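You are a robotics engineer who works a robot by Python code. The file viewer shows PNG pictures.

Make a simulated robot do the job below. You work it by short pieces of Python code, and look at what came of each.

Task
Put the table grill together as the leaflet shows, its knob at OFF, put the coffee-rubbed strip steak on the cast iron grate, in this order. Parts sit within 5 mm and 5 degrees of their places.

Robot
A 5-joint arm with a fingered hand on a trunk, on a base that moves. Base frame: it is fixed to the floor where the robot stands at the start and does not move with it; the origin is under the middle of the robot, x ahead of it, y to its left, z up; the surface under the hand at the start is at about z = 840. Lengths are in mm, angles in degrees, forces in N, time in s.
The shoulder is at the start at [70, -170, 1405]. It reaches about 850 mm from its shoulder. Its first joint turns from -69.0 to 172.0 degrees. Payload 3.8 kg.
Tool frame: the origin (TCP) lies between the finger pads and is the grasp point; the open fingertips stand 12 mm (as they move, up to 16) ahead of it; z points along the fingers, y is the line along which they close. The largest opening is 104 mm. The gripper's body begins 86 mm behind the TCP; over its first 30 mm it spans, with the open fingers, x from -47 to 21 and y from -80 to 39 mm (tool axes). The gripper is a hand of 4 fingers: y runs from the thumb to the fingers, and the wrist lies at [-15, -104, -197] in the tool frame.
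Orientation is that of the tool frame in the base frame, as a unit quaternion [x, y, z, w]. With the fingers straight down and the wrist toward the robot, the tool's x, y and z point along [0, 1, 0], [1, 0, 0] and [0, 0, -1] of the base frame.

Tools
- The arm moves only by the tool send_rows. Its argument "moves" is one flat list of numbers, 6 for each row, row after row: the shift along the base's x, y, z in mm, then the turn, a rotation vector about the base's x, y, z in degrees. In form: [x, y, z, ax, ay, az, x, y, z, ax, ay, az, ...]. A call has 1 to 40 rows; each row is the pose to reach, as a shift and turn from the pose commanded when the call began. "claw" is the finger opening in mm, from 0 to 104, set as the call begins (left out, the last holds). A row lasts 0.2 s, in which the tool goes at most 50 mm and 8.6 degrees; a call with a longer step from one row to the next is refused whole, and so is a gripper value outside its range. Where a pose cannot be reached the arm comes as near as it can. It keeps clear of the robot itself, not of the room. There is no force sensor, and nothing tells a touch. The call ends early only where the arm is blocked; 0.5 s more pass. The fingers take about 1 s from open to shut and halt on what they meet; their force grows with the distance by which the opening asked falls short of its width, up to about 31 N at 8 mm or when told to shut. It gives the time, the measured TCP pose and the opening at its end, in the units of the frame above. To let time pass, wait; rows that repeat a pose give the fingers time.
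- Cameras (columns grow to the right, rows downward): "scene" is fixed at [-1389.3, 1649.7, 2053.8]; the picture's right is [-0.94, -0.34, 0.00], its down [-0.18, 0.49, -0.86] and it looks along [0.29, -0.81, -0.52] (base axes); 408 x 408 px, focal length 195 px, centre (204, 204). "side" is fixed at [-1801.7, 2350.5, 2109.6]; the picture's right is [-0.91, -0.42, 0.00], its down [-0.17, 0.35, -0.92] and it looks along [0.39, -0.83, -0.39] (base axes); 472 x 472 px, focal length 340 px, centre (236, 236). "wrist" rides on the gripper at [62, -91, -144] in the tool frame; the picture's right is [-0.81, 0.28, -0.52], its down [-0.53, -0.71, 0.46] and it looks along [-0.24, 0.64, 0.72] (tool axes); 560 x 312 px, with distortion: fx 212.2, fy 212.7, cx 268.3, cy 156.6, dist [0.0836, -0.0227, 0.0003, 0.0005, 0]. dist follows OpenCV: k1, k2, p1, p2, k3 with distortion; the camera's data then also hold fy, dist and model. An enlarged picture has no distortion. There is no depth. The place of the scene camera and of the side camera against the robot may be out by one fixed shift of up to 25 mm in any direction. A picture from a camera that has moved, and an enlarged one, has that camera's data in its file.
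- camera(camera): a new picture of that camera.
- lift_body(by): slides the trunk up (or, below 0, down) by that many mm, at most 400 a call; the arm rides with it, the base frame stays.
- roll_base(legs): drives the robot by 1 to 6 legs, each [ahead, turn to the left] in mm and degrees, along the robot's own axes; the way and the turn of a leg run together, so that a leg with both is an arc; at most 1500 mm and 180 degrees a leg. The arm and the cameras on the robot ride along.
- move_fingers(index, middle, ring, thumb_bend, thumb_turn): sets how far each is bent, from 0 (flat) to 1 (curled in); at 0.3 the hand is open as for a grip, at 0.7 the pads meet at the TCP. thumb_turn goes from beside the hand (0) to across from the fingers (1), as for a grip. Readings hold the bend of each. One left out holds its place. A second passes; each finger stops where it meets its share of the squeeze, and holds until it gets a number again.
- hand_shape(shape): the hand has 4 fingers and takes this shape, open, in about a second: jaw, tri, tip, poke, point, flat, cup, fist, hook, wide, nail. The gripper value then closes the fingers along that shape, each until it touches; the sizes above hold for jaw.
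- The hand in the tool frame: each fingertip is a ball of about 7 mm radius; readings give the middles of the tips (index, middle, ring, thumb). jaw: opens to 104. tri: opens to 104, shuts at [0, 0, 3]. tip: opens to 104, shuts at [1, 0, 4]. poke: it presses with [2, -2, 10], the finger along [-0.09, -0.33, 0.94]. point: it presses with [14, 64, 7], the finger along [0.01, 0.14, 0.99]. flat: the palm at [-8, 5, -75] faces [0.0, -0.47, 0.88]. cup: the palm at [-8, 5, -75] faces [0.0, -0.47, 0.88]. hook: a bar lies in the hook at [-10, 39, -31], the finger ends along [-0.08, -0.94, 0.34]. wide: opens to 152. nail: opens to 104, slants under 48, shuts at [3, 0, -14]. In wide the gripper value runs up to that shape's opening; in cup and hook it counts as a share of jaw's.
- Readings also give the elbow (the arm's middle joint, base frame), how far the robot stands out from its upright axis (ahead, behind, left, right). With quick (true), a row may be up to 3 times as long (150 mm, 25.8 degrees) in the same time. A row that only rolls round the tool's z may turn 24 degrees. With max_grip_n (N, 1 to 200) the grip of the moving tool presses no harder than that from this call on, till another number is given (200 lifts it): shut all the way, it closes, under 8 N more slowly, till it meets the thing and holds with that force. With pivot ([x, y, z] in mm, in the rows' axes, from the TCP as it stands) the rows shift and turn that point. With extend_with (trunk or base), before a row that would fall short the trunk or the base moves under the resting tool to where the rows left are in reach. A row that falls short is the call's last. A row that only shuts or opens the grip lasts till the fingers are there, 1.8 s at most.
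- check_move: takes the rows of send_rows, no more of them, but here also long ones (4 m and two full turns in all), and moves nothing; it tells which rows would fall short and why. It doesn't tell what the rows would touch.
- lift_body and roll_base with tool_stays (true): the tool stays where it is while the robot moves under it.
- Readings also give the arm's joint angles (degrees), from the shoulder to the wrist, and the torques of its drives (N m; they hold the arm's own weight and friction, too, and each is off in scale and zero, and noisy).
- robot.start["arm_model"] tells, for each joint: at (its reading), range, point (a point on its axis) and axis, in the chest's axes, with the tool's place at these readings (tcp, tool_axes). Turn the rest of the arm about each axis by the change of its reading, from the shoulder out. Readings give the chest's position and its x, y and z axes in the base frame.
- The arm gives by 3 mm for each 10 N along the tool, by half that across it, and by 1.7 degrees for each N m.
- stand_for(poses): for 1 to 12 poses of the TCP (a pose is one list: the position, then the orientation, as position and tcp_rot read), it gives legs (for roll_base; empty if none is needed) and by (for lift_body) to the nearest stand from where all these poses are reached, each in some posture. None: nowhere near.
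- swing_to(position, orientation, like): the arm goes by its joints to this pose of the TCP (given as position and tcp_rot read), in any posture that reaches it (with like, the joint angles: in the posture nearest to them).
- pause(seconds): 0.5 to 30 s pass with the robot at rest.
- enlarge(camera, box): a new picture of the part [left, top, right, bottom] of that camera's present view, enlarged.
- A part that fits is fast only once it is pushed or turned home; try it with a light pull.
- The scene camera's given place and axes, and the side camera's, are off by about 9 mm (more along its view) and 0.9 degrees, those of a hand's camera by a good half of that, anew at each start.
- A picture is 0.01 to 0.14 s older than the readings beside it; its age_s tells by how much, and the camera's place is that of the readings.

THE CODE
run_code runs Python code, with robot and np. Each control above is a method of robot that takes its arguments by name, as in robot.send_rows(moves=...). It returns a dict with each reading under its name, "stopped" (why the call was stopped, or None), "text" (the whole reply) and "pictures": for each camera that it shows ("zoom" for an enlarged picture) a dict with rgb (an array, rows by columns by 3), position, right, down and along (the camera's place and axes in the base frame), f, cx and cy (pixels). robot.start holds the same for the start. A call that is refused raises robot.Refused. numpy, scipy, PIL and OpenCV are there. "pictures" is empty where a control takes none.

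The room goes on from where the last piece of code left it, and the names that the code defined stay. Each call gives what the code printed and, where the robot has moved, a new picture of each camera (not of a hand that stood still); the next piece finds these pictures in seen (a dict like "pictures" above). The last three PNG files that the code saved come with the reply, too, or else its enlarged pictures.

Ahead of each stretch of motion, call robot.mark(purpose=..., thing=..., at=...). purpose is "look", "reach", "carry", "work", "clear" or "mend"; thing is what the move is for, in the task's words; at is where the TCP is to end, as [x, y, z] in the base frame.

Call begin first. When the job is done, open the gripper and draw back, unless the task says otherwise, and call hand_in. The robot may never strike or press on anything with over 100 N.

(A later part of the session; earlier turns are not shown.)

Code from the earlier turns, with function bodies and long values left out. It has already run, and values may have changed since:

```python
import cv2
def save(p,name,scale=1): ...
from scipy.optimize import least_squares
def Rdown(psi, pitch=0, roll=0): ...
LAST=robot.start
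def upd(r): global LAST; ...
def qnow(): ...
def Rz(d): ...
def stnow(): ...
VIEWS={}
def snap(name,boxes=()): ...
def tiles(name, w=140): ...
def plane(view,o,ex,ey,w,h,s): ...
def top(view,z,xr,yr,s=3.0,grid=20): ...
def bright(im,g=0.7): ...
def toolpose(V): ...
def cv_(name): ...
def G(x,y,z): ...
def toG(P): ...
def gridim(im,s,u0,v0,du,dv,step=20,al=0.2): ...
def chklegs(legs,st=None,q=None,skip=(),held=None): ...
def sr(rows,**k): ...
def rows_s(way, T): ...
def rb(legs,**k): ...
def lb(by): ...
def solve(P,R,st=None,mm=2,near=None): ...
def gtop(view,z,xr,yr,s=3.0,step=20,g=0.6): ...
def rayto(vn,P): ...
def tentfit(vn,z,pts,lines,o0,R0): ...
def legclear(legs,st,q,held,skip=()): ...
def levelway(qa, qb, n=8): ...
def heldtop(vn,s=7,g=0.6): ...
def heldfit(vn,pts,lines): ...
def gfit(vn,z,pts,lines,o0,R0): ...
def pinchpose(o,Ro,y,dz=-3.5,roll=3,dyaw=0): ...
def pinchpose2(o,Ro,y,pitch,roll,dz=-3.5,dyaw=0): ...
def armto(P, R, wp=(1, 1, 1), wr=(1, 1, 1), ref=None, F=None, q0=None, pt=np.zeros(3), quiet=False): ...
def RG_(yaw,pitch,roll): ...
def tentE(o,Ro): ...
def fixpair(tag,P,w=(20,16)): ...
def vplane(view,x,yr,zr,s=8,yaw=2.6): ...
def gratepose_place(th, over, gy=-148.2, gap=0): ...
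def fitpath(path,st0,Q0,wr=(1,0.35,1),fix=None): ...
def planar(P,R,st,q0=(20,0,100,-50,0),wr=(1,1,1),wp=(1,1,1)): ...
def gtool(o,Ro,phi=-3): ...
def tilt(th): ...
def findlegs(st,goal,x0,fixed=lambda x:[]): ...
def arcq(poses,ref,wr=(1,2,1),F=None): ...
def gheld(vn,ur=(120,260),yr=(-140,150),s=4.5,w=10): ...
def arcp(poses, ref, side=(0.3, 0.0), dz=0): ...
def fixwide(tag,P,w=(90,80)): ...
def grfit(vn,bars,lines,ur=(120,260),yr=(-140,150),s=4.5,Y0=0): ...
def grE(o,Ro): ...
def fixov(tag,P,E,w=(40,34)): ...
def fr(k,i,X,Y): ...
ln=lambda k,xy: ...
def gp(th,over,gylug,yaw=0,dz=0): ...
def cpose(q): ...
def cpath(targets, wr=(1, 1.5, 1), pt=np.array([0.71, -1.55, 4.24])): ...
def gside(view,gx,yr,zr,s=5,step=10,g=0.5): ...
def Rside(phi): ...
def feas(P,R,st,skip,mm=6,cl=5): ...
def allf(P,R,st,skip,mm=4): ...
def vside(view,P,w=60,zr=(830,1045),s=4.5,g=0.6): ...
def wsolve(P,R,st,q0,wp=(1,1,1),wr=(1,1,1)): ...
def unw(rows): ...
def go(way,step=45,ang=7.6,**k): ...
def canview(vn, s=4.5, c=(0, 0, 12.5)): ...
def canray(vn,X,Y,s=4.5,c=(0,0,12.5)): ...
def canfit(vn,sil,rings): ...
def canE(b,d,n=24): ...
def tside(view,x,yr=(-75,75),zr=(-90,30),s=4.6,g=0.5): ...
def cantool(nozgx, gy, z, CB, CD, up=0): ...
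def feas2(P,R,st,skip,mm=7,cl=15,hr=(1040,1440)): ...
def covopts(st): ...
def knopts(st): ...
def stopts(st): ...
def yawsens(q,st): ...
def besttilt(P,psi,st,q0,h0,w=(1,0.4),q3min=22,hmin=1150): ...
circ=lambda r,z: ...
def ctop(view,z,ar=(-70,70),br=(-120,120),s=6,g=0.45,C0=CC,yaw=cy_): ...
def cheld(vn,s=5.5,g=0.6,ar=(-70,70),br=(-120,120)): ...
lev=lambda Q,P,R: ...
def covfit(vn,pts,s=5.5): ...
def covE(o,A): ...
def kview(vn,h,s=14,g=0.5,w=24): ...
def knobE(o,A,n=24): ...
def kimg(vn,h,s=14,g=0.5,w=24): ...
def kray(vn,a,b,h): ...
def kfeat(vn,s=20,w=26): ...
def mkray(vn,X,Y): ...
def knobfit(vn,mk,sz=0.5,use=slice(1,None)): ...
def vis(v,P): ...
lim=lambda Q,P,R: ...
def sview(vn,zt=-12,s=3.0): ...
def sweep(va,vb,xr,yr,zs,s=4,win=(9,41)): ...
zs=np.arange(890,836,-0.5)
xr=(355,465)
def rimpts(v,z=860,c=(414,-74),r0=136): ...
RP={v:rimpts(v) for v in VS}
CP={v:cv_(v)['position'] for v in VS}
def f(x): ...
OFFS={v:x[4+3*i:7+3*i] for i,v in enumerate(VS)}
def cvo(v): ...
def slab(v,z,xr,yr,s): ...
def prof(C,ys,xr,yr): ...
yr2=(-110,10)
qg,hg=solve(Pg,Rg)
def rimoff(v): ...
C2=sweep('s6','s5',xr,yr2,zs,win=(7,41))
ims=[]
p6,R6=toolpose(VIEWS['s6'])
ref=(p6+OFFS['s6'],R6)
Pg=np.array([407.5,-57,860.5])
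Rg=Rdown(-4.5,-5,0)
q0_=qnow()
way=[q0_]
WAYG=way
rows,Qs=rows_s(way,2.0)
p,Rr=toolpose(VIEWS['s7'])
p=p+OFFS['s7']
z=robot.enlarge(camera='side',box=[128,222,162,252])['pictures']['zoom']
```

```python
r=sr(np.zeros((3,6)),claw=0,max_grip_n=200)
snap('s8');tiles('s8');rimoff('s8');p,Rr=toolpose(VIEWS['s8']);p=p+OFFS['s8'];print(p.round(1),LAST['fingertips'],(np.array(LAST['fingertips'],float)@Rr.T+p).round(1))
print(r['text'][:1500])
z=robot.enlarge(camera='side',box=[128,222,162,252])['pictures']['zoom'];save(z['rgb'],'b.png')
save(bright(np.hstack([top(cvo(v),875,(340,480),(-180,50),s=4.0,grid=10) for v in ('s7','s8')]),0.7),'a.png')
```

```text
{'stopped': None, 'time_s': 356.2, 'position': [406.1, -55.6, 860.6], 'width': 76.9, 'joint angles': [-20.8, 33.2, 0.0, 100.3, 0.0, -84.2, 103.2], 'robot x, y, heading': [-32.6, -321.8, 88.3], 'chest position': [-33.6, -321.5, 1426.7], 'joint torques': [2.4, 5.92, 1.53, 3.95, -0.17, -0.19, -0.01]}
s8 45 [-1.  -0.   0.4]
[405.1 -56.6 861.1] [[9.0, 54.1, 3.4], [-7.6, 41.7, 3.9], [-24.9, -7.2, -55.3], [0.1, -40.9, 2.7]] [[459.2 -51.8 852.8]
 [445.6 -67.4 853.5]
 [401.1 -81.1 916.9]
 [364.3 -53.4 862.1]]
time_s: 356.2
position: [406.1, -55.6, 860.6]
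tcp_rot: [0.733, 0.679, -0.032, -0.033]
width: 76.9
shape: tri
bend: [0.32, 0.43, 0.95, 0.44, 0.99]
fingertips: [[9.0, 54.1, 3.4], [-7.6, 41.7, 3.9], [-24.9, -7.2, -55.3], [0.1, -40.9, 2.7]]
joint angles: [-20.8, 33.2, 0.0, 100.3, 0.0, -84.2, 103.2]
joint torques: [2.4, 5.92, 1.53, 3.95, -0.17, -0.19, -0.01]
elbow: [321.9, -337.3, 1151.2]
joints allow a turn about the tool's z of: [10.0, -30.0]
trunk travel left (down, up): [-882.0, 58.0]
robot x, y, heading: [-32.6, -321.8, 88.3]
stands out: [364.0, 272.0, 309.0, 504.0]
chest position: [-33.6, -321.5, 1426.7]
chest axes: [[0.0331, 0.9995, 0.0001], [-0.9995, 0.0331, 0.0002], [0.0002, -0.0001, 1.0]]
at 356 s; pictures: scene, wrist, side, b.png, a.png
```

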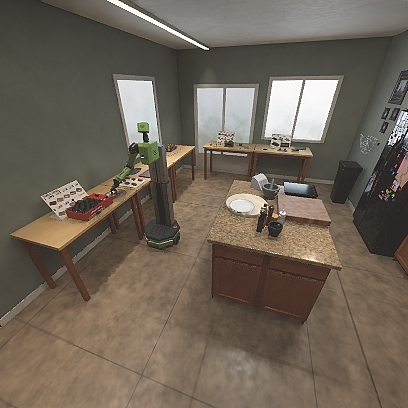

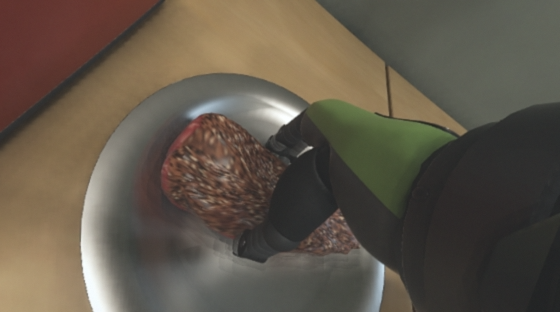

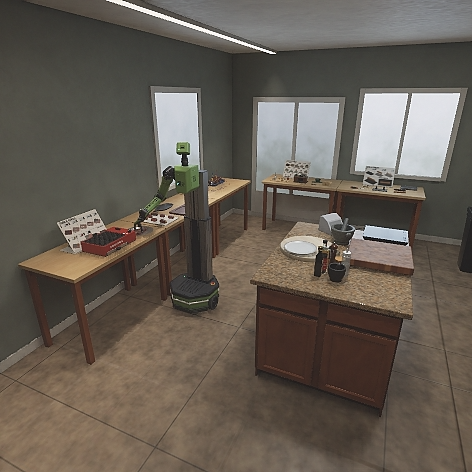

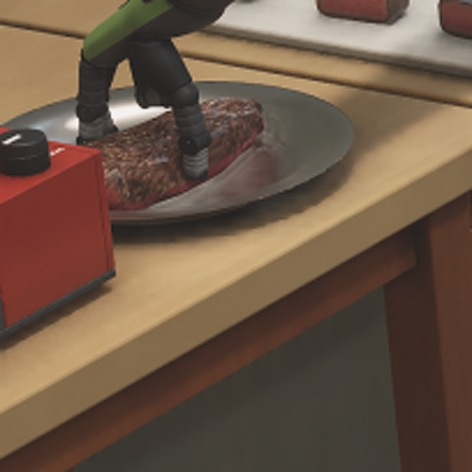

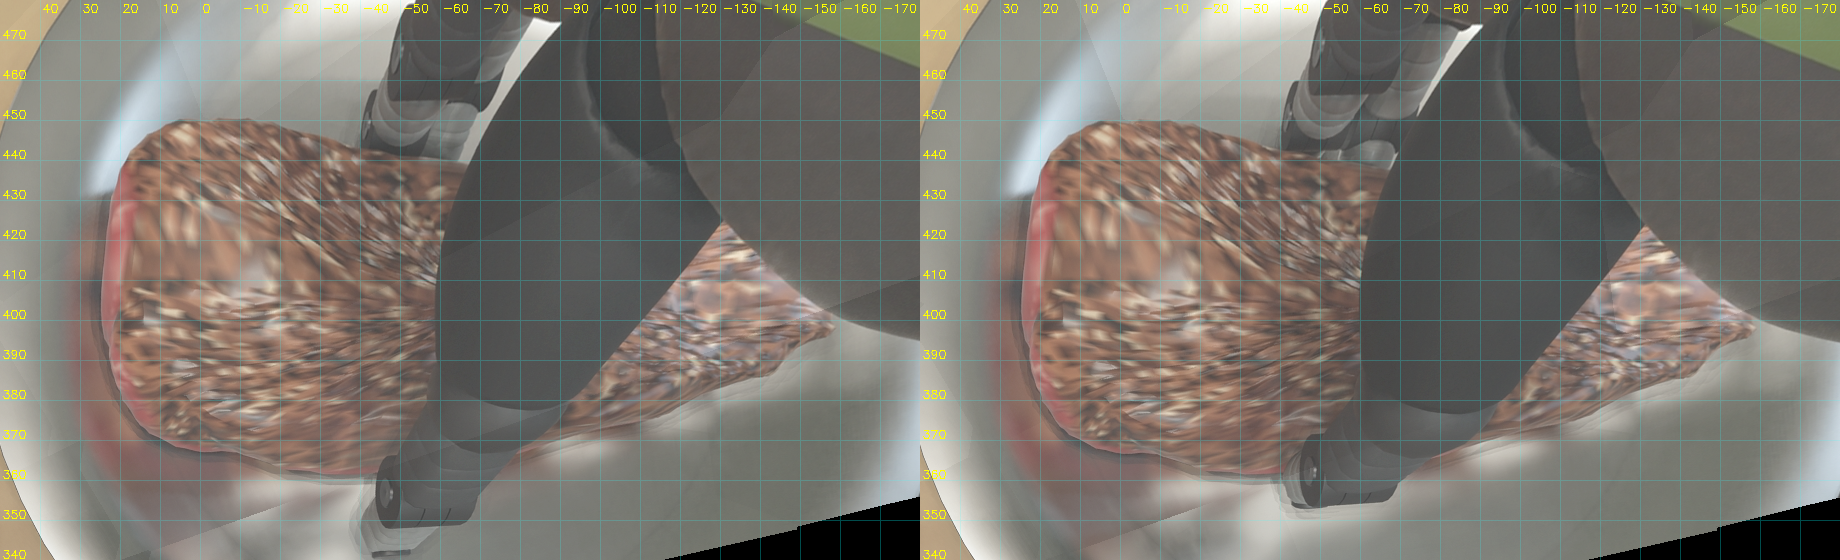

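```python
dqs=(WAYG[-2]-WAYG[-1])/19.5
q0_=qnow();rows,Qs=rows_s([q0_,q0_+dqs,q0_+dqs*2],0.4);rows=np.vstack([rows,np.repeat(rows[-1:],4,0)]);print(rows[-1].round(2))
r=sr(unw(rows))
snap('s9');tiles('s9');rimoff('s9');p,Rr=toolpose(VIEWS['s9']);p=p+OFFS['s9'];print(p.round(1),LAST['fingertips'],(np.array(LAST['fingertips'],float)@Rr.T+p).round(1))
z=robot.enlarge(camera='side',box=[128,222,162,252])['pictures']['zoom'];save(z['rgb'],'b.png')
save(bright(np.hstack([top(cvo(v),875,(340,480),(-180,50),s=4.0,grid=10) for v in ('s8','s9')]),0.7),'a.png')
```

```text
[ 0.05  0.03  2.   -0.01 -0.14 -0.  ]
{'stopped': None, 'time_s': 358.0, 'position': [406.0, -55.6, 860.8], 'width': 28.4, 'joint angles': [-20.8, 33.3, 0.0, 100.3, 0.0, -84.2, 103.3], 'robot x, y, heading': [-32.6, -321.8, 88.3], 'chest position': [-33.2, -321.2, 1426.7], 'joint torques': [2.84, 6.74, 1.49, 4.54, -0.15, -0.29, 0.0]}
s9 45 [-0.7 -0.8  0.4]
[406.1 -56.6 861.6] [[6.8, 27.7, 3.4], [-9.5, 21.4, 3.1], [-26.1, -4.7, -64.7], [1.5, -14.4, 0.9]] [[433.9 -51.9 855.6]
 [426.4 -67.7 856.6]
 [405.4 -82.5 926.5]
 [391.9 -54.  862. ]]
at 359 s; pictures: scene, wrist, side, b.png, a.png
```

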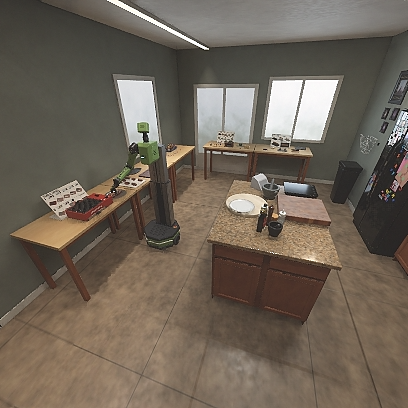

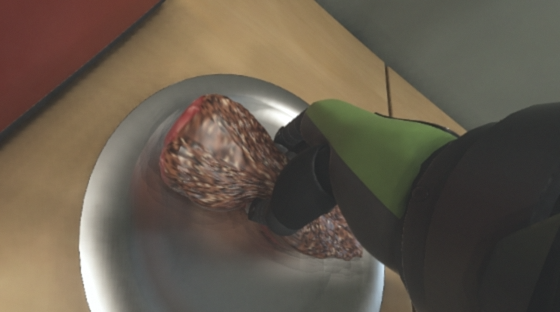

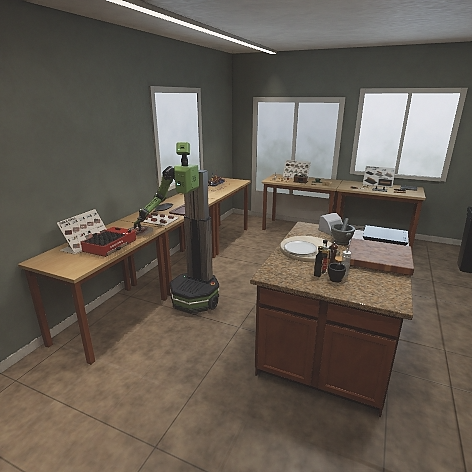

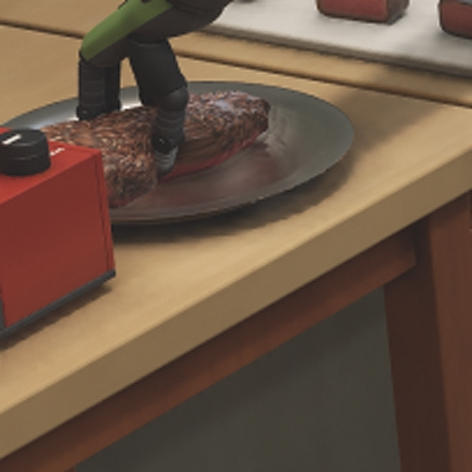

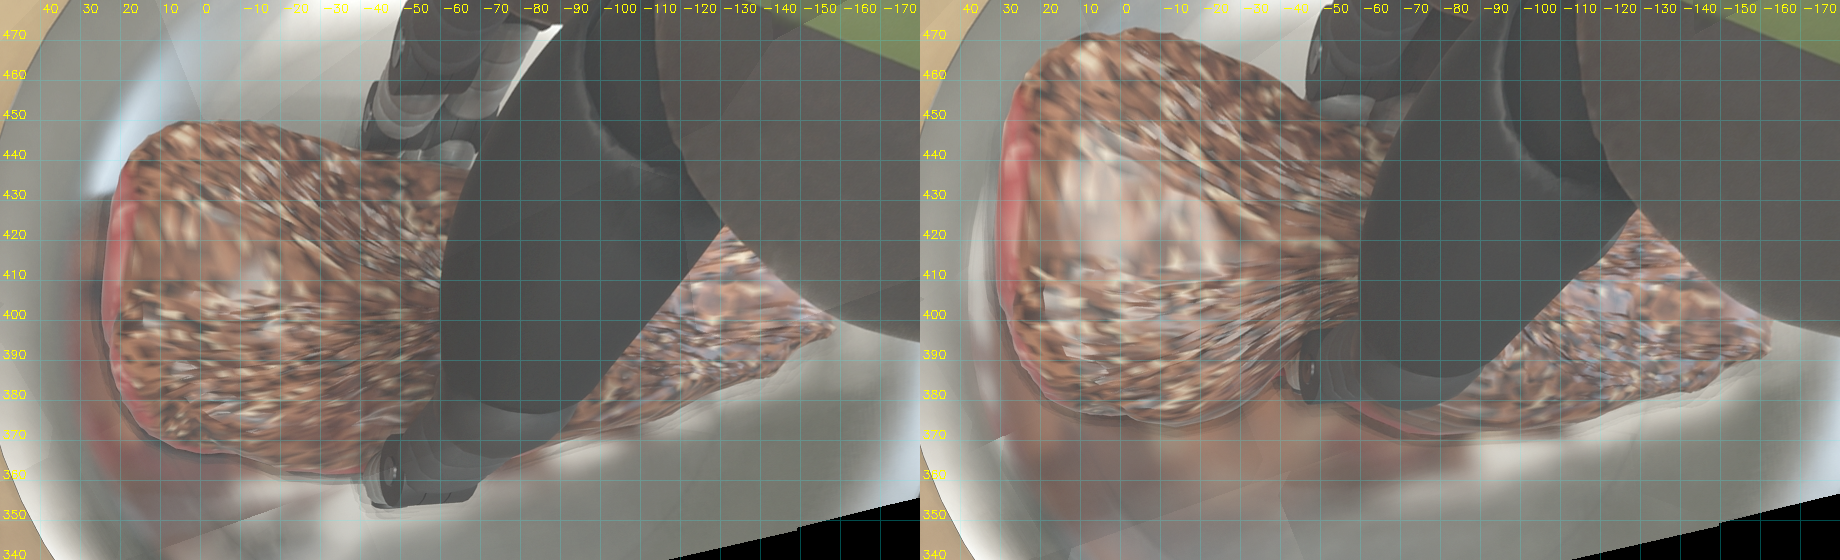

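```python
z=robot.enlarge(camera='wrist',box=[130,70,400,290])['pictures']['zoom'];save(cv2.resize(bright(z['rgb'],0.6),None,fx=2,fy=2,interpolation=cv2.INTER_CUBIC),'a.png')
a=robot.enlarge(camera='side',box=[132,226,158,248])['pictures']['zoom']['rgb'];b=robot.enlarge(camera='scene',box=[106,183,128,201])['pictures']['zoom']['rgb']
save(np.hstack([cv2.resize(bright(i,0.6),(800,700),interpolation=cv2.INTER_CUBIC) for i in (a,b)]),'b.png')
print(a.shape,b.shape,z['rgb'].shape)
```

```text
(472, 472, 3) (408, 408, 3) (312, 560, 3)
at 359 s; pictures: a.png, b.png
```

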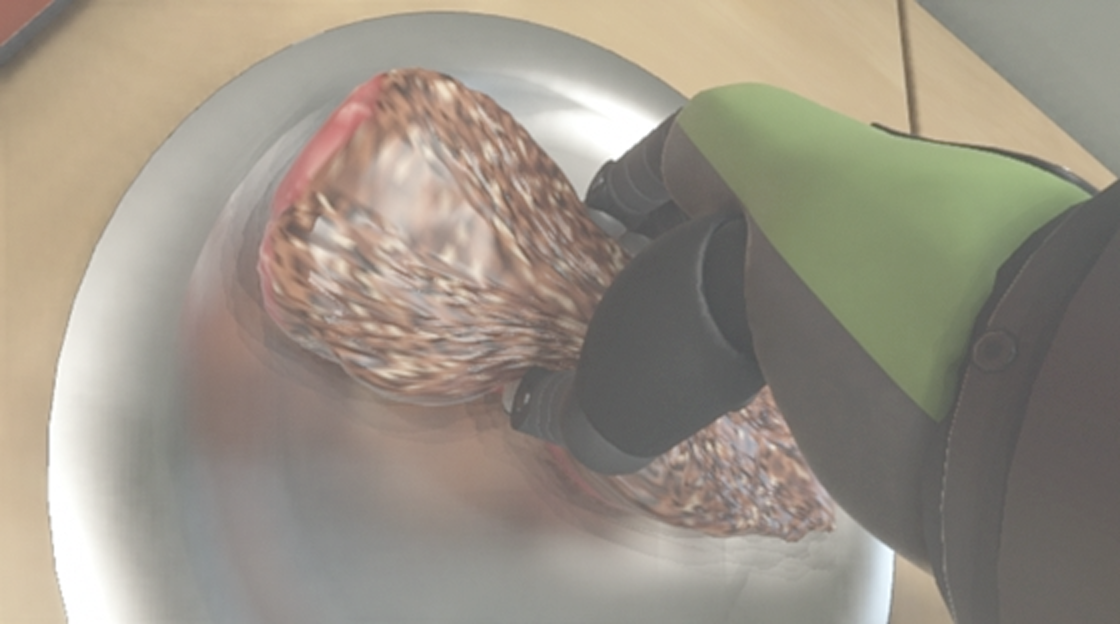

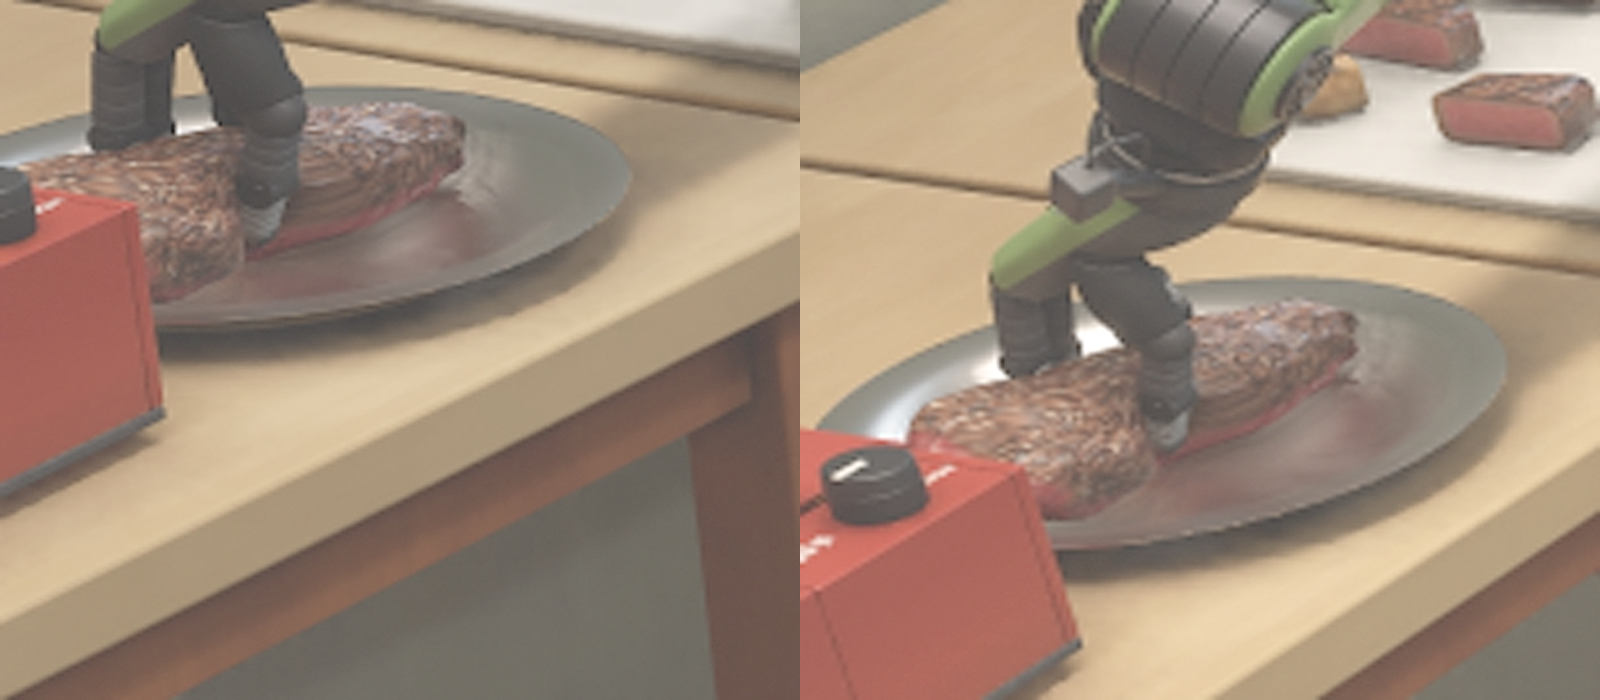

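```python
robot.mark(purpose='carry',thing='coffee-rubbed strip steak',at=[round(float(v)) for v in G(130,-155,958)])
q0_=qnow();rows,Qs=rows_s([q0_,q0_+dqs*9,q0_+dqs*18],1.0);rows=np.vstack([np.zeros((3,6)),rows]);print(rows[-1].round(2))
r=sr(unw(rows),claw=44)
snap('sa');tiles('sa');rimoff('sa');p,Rr=toolpose(VIEWS['sa']);p=p+OFFS['sa'];print(p.round(1),LAST['fingertips'],(np.array(LAST['fingertips'],float)@Rr.T+p).round(1))
def look3():
    z=robot.enlarge(camera='wrist',box=[130,70,400,290])['pictures']['zoom'];save(cv2.resize(bright(z['rgb'],0.6),None,fx=2,fy=2,interpolation=cv2.INTER_CUBIC),'a.png')
    a=robot.enlarge(camera='side',box=[132,222,158,248])['pictures']['zoom']['rgb'];b=robot.enlarge(camera='scene',box=[106,179,128,201])['pictures']['zoom']['rgb']
    save(np.hstack([cv2.resize(bright(i,0.6),(750,750),interpolation=cv2.INTER_CUBIC) for i in (a,b)]),'b.png')
look3()
```

```text
[ 0.05 -0.03 18.01 -0.11 -1.21 -0.  ]
{'stopped': None, 'time_s': 361.4, 'position': [408.3, -56.9, 880.1], 'width': 42.1, 'joint angles': [-22.1, 35.1, 0.0, 104.5, 0.0, -87.3, 104.7], 'robot x, y, heading': [-32.6, -321.8, 88.3], 'chest position': [-33.0, -321.0, 1426.7], 'joint torques': [2.32, 7.65, 1.53, 4.91, -0.14, -0.38, 0.0]}
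sa 45 [-0.4  0.7 -0. ]
[408.  -56.9 880.5] [[8.9, 30.0, 4.3], [-7.7, 28.1, 5.3], [-25.0, -7.2, -59.2], [-0.4, -32.8, 4.4]] [[438.2 -50.2 874.4]
 [435.  -66.6 873.4]
 [402.6 -81.7 940. ]
 [375.  -54.7 878.2]]
at 361 s; pictures: scene, wrist, side, a.png, b.png
```

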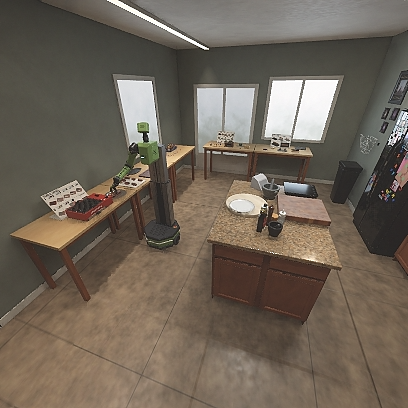

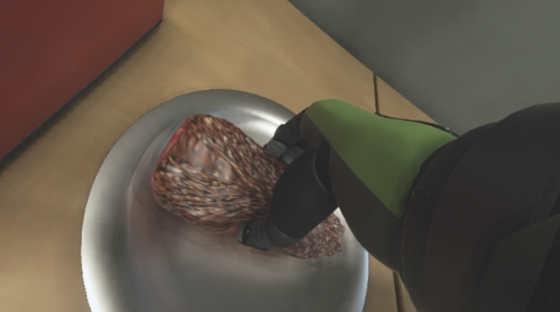

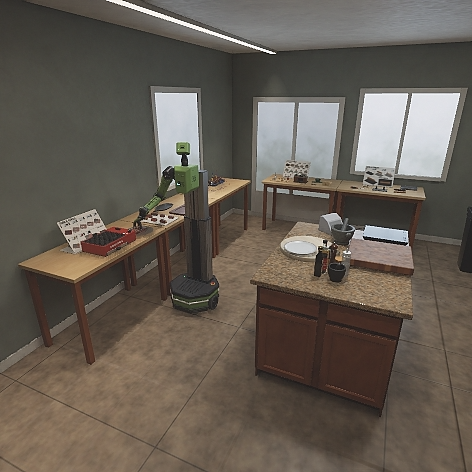

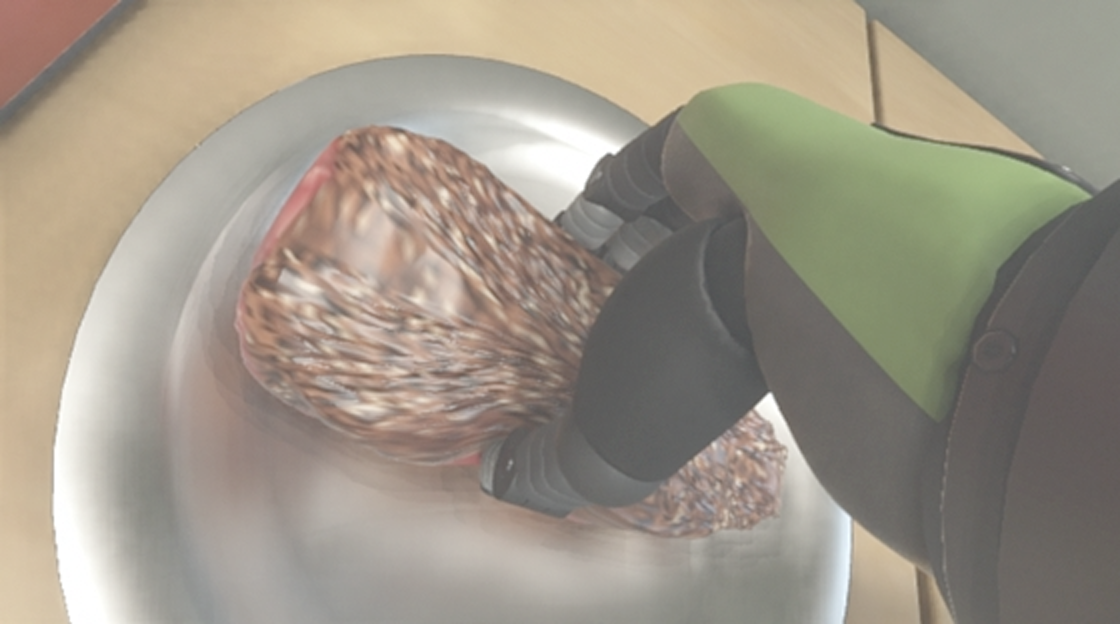

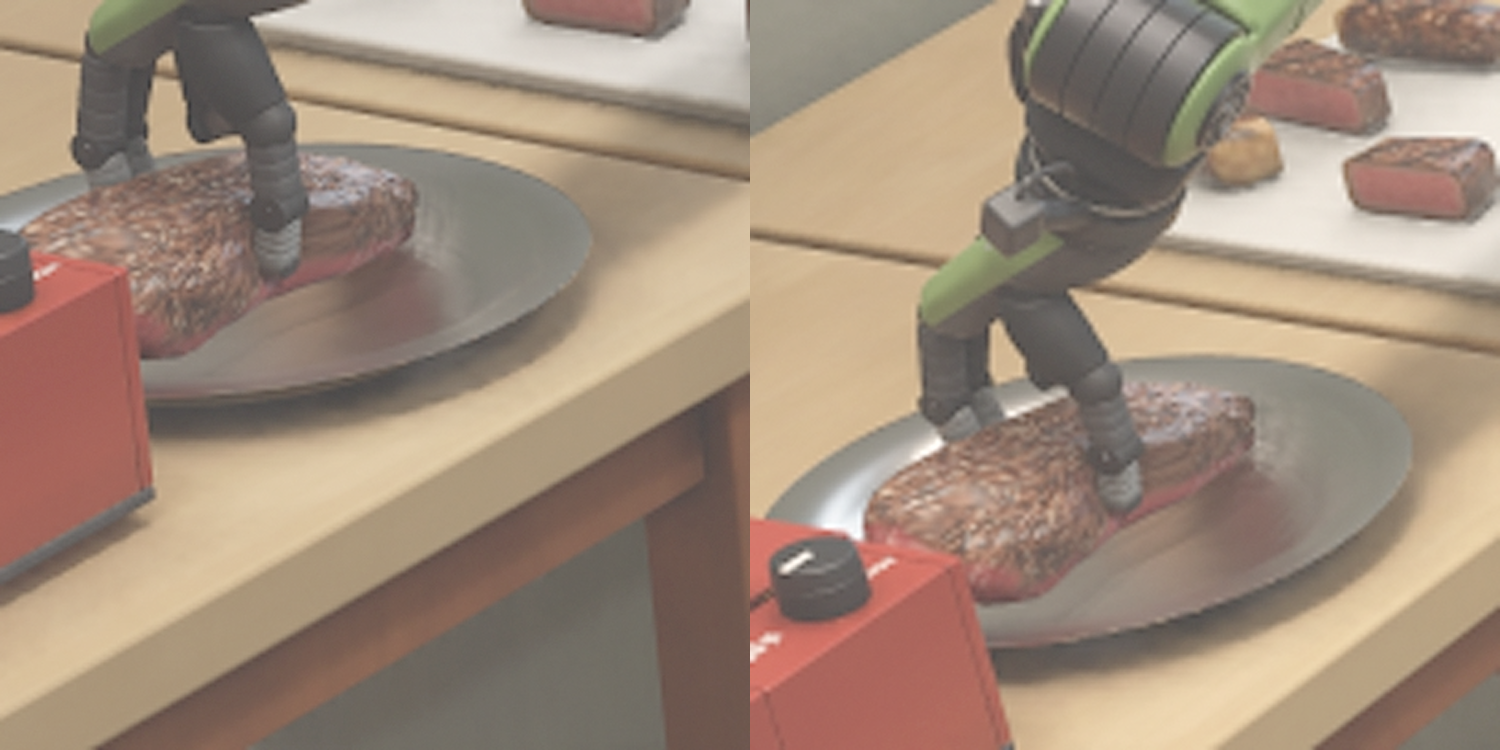

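```python
r=upd(robot.send_rows(moves=[0]*6,claw=39)) if False else None
ref=(p,Rr);q0_=qnow();way=[q0_]
for z in (900,920,940):
    way.append(armto(np.array([408,-57,z]),Rdown(-4.5,-3.8+(z-880)/13,0),wp=(3,3,3),wr=(2,0.3,1),F=np.eye(3),ref=ref,q0=way[-1]))
rows,Qs=rows_s(way,1.6)
r=sr(unw(rows),claw=39)
snap('sb');tiles('sb');rimoff('sb');p,Rr=toolpose(VIEWS['sb']);p=p+OFFS['sb'];print(p.round(1),LAST['fingertips'],(np.array(LAST['fingertips'],float)@Rr.T+p).round(1))
def look3(dy=0,dx=0):
    z=robot.enlarge(camera='wrist',box=[130,70,400,290])['pictures']['zoom'];save(cv2.resize(bright(z['rgb'],0.6),None,fx=2,fy=2,interpolation=cv2.INTER_CUBIC),'a.png')
    a=robot.enlarge(camera='side',box=[130+dx,218+dy,158+dx,246+dy])['pictures']['zoom']['rgb'];b=robot.enlarge(camera='scene',box=[104+dx,176+dy,128+dx,200+dy])['pictures']['zoom']['rgb']
    save(np.hstack([cv2.resize(bright(i,0.6),(750,750),interpolation=cv2.INTER_CUBIC) for i in (a,b)]),'b.png')
look3()
```

```text
q [-22.7  36.6 108.3 -91.2 105.4] err [-0.  0. -0. -0. -0.  0.]
q [-23.2  38.1 112.1 -95.  106.2] err [ 0. -0.  0.  0.  0. -0.]
q [-23.5  39.7 115.6 -98.8 106.8] err [ 0.  -0.   0.   0.   0.1 -0. ]
{'stopped': None, 'time_s': 364.1, 'position': [406.7, -55.6, 939.8], 'width': 41.4, 'joint angles': [-22.9, 39.4, 0.0, 115.4, 0.0, -99.4, 106.3], 'robot x, y, heading': [-32.6, -321.8, 88.3], 'chest position': [-33.1, -321.1, 1426.7], 'joint torques': [3.19, 7.36, 1.45, 4.6, -0.14, -0.39, 0.01]}
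sb 33 [ 0.8 -0.6  0.1]
[407.4 -56.5 940.2] [[9.5, 28.3, 3.6], [-7.8, 27.6, 3.8], [-25.2, -6.0, -62.0], [-0.4, -32.8, 4.4]] [[ 436.4  -49.4  936.9]
 [ 434.3  -66.6  936.8]
 [ 398.7  -80.6 1002.4]
 [ 374.7  -54.3  935.5]]
at 364 s; pictures: scene, wrist, side, a.png, b.png
```

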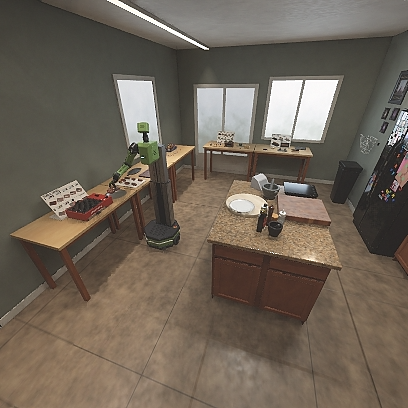

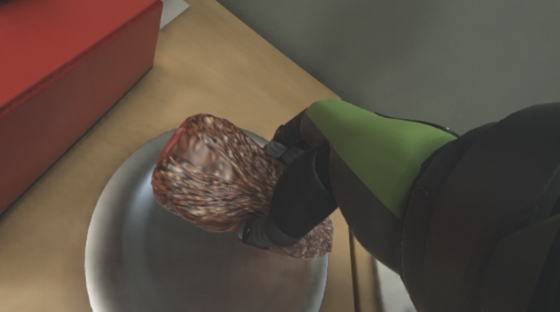

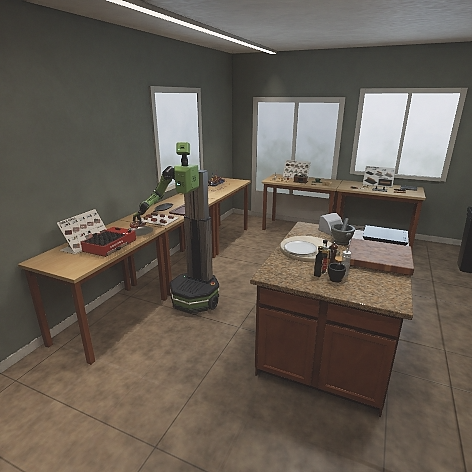

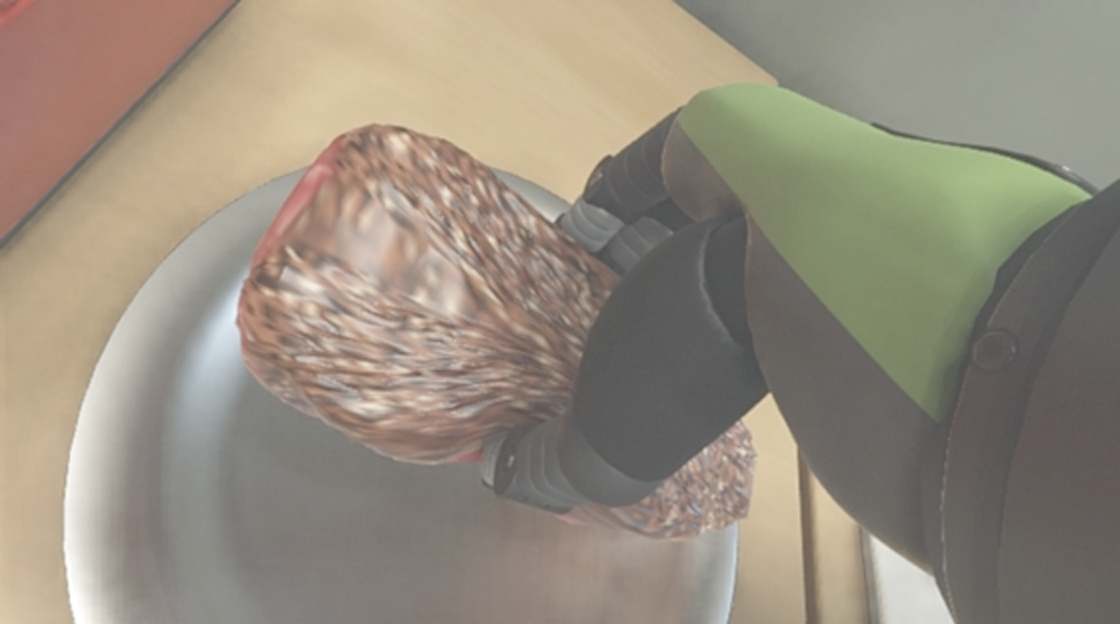

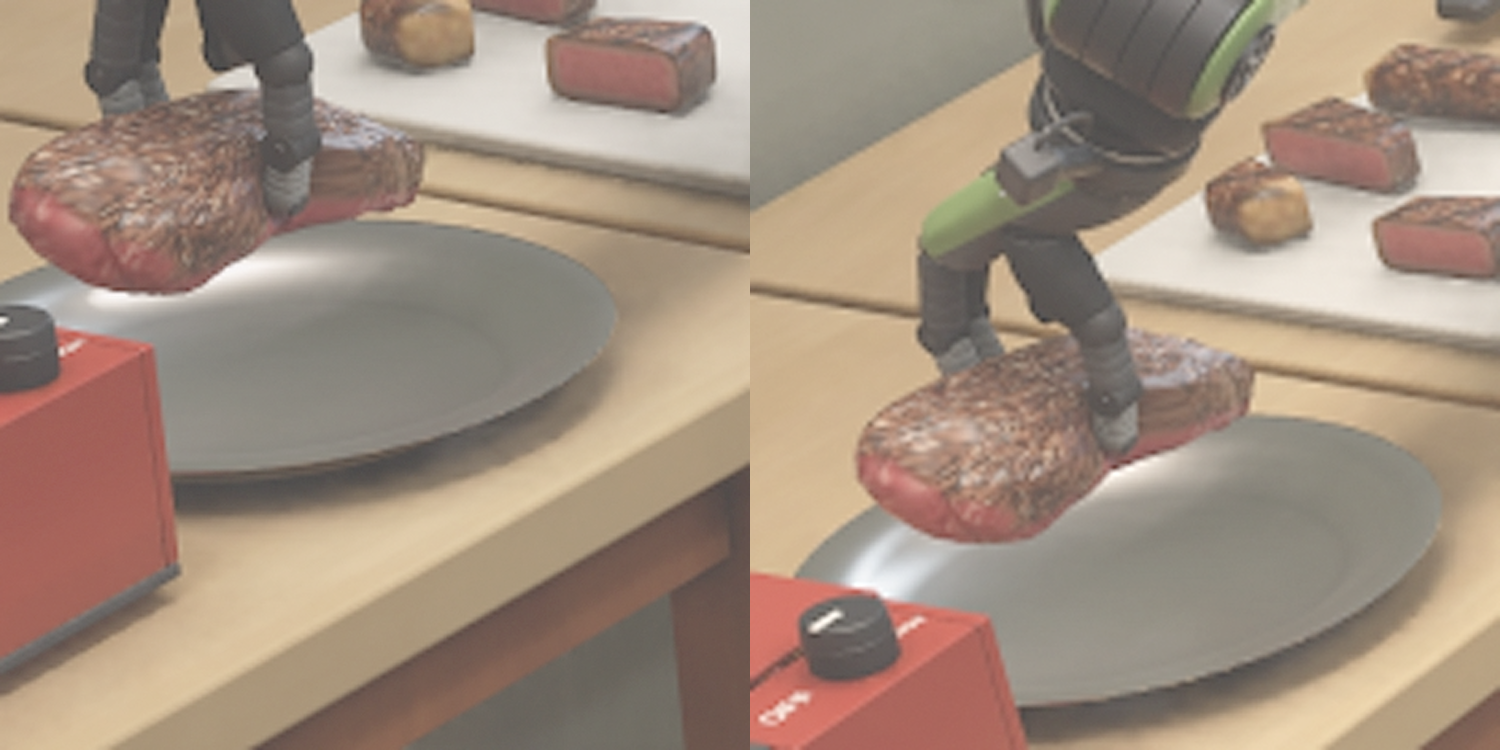

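```python
ref=(p,Rr);way=[qnow()]
for z in (962,984):
    way.append(armto(np.array([409+(z-962)/11,-57,z]),Rdown(-3,-3.8+(z-880)/13,0),wp=(3,3,3),wr=(2,0.3,1),F=np.eye(3),ref=ref,q0=way[-1]))
print(G(130,-137,957));print(chklegs([[423,0]]))
```

```text
q [ -24.3   42.   119.6 -101.7  106.9] err [-0.  0. -0. -0. -0. -0.]
q [ -24.3   44.   123.  -105.7  107.5] err [-0.   0.  -0.  -0.  -0.3 -0. ]
[427.68 366.42 957.  ]
end [ -19.1  101.7   88.1 1426.7] tcp [422. 367. 940.] base 29 arm (18.8, 'covh') tips/held (-18.3, 'cov')
(np.float64(-19.09939893323341), np.float64(101.66823812790057), np.float64(88.10325794809768), np.float64(1426.7))
at 364 s; pictures: none, as the robot has not moved
```

```python
rows,Qs=rows_s(way,1.0)
r=sr(unw(rows));r=lb(56)
snap('sc');p,Rr=toolpose(VIEWS['sc']);print(p.round(1),LAST['fingertips'])
look3(dy=-11,dx=-1)
chklegs([[423,0]],held=np.array([[x,y,z] for x in (-110,85) for y in (-35,35) for z in (52,)],float))
```

```text
{'stopped': None, 'time_s': 365.8, 'position': [411.0, -58.0, 983.6], 'width': 38.6, 'joint angles': [-24.5, 43.5, 0.0, 121.9, 0.0, -104.3, 107.4], 'robot x, y, heading': [-32.6, -321.8, 88.3], 'chest position': [-32.7, -322.2, 1434.0], 'joint torques': [3.31, 7.92, 1.38, 4.83, -0.15, -0.55, -0.01]}
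{'stopped': None, 'time_s': 367.1, 'position': [412.5, -57.1, 1038.0], 'width': 41.2, 'joint angles': [-24.5, 43.7, 0.0, 122.1, 0.0, -104.5, 107.5], 'robot x, y, heading': [-32.6, -321.8, 88.3], 'chest position': [-33.0, -321.3, 1487.9], 'joint torques': [3.3, 8.16, 1.45, 4.79, -0.13, -0.53, 0.02]}
[ 412.9  -57.9 1038. ] [[8.8, 27.5, 4.3], [-7.9, 26.5, 4.2], [-25.3, -5.3, -64.5], [0.6, -31.1, 3.3]]
end [ -19.   101.5   88.1 1487.9] tcp [ 426.  366. 1040.] base 29 arm (119.9, 'covh') tips/held (29.7, 'covh')
at 367 s; pictures: scene, wrist, side, a.png, b.png
```

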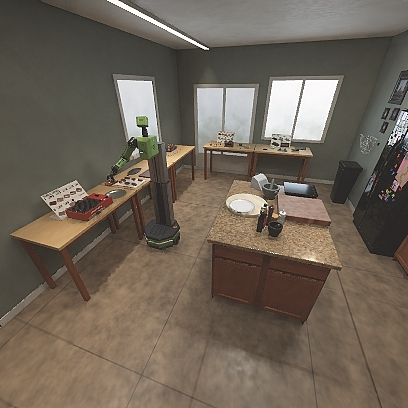

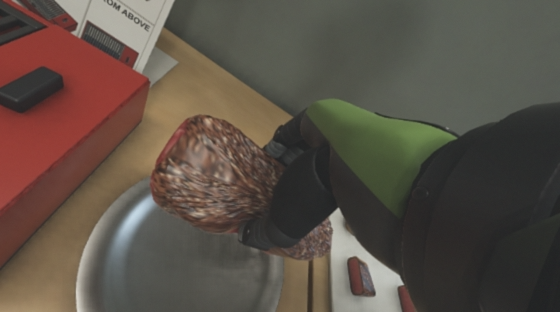

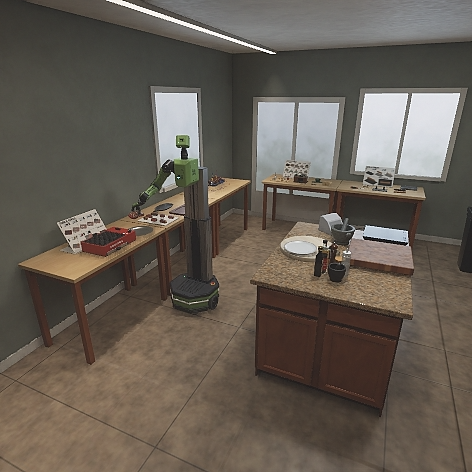

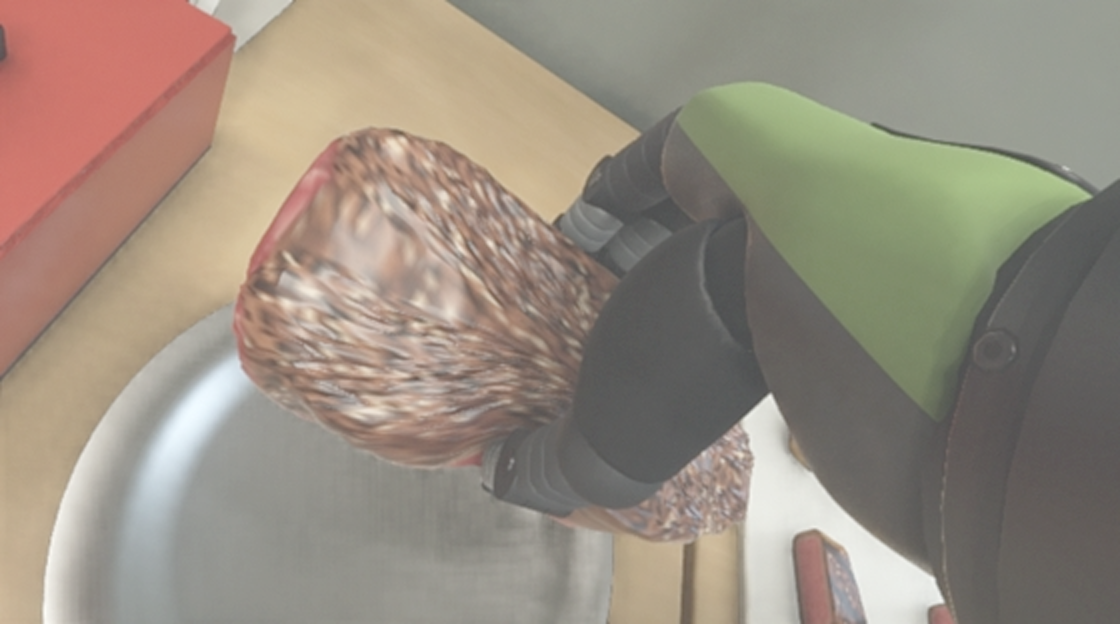

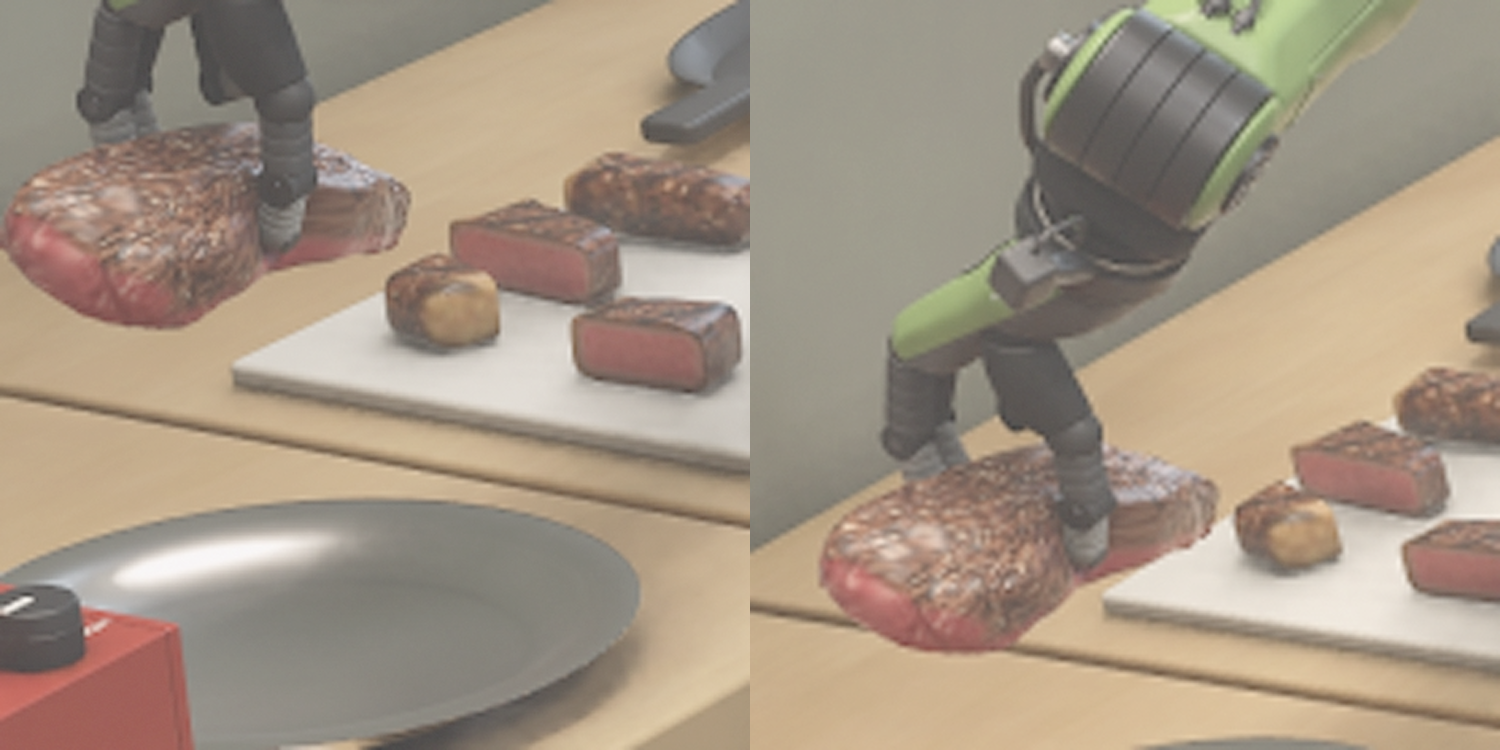

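```python
r=rb([[423,0]])
snap('sd');tiles('sd');p,Rr=toolpose(VIEWS['sd']);print(p.round(1),toG(p).round(1),LAST['fingertips'])
save(gtop(cv_('sd'),940,(-20,280),(-410,20),s=3,step=20),'c.png')
a=robot.enlarge(camera='side',box=[80,205,140,265])['pictures']['zoom']['rgb'];b=robot.enlarge(camera='scene',box=[66,180,116,230])['pictures']['zoom']['rgb']
save(np.hstack([cv2.resize(bright(i,0.6),(750,750),interpolation=cv2.INTER_CUBIC) for i in (a,b)]),'b.png')
```

```text
{'stopped': None, 'time_s': 370.3, 'position': [423.1, 365.4, 1039.7], 'width': 40.0, 'joint angles': [-24.8, 43.8, 0.0, 122.3, 0.0, -104.4, 107.9], 'robot x, y, heading': [-16.8, 99.7, 88.5], 'chest position': [-21.1, 99.4, 1487.4], 'joint torques': [2.96, 7.81, 1.35, 4.49, -0.12, -0.42, 0.04]}
[ 423.5  364.8 1039.6] [ 125.8 -138.5 1039.6] [[8.8, 28.8, 5.1], [-9.1, 28.5, 4.9], [-24.9, -6.0, -61.7], [-0.3, -31.6, 3.8]]
at 371 s; pictures: scene, wrist, side, c.png, b.png
```

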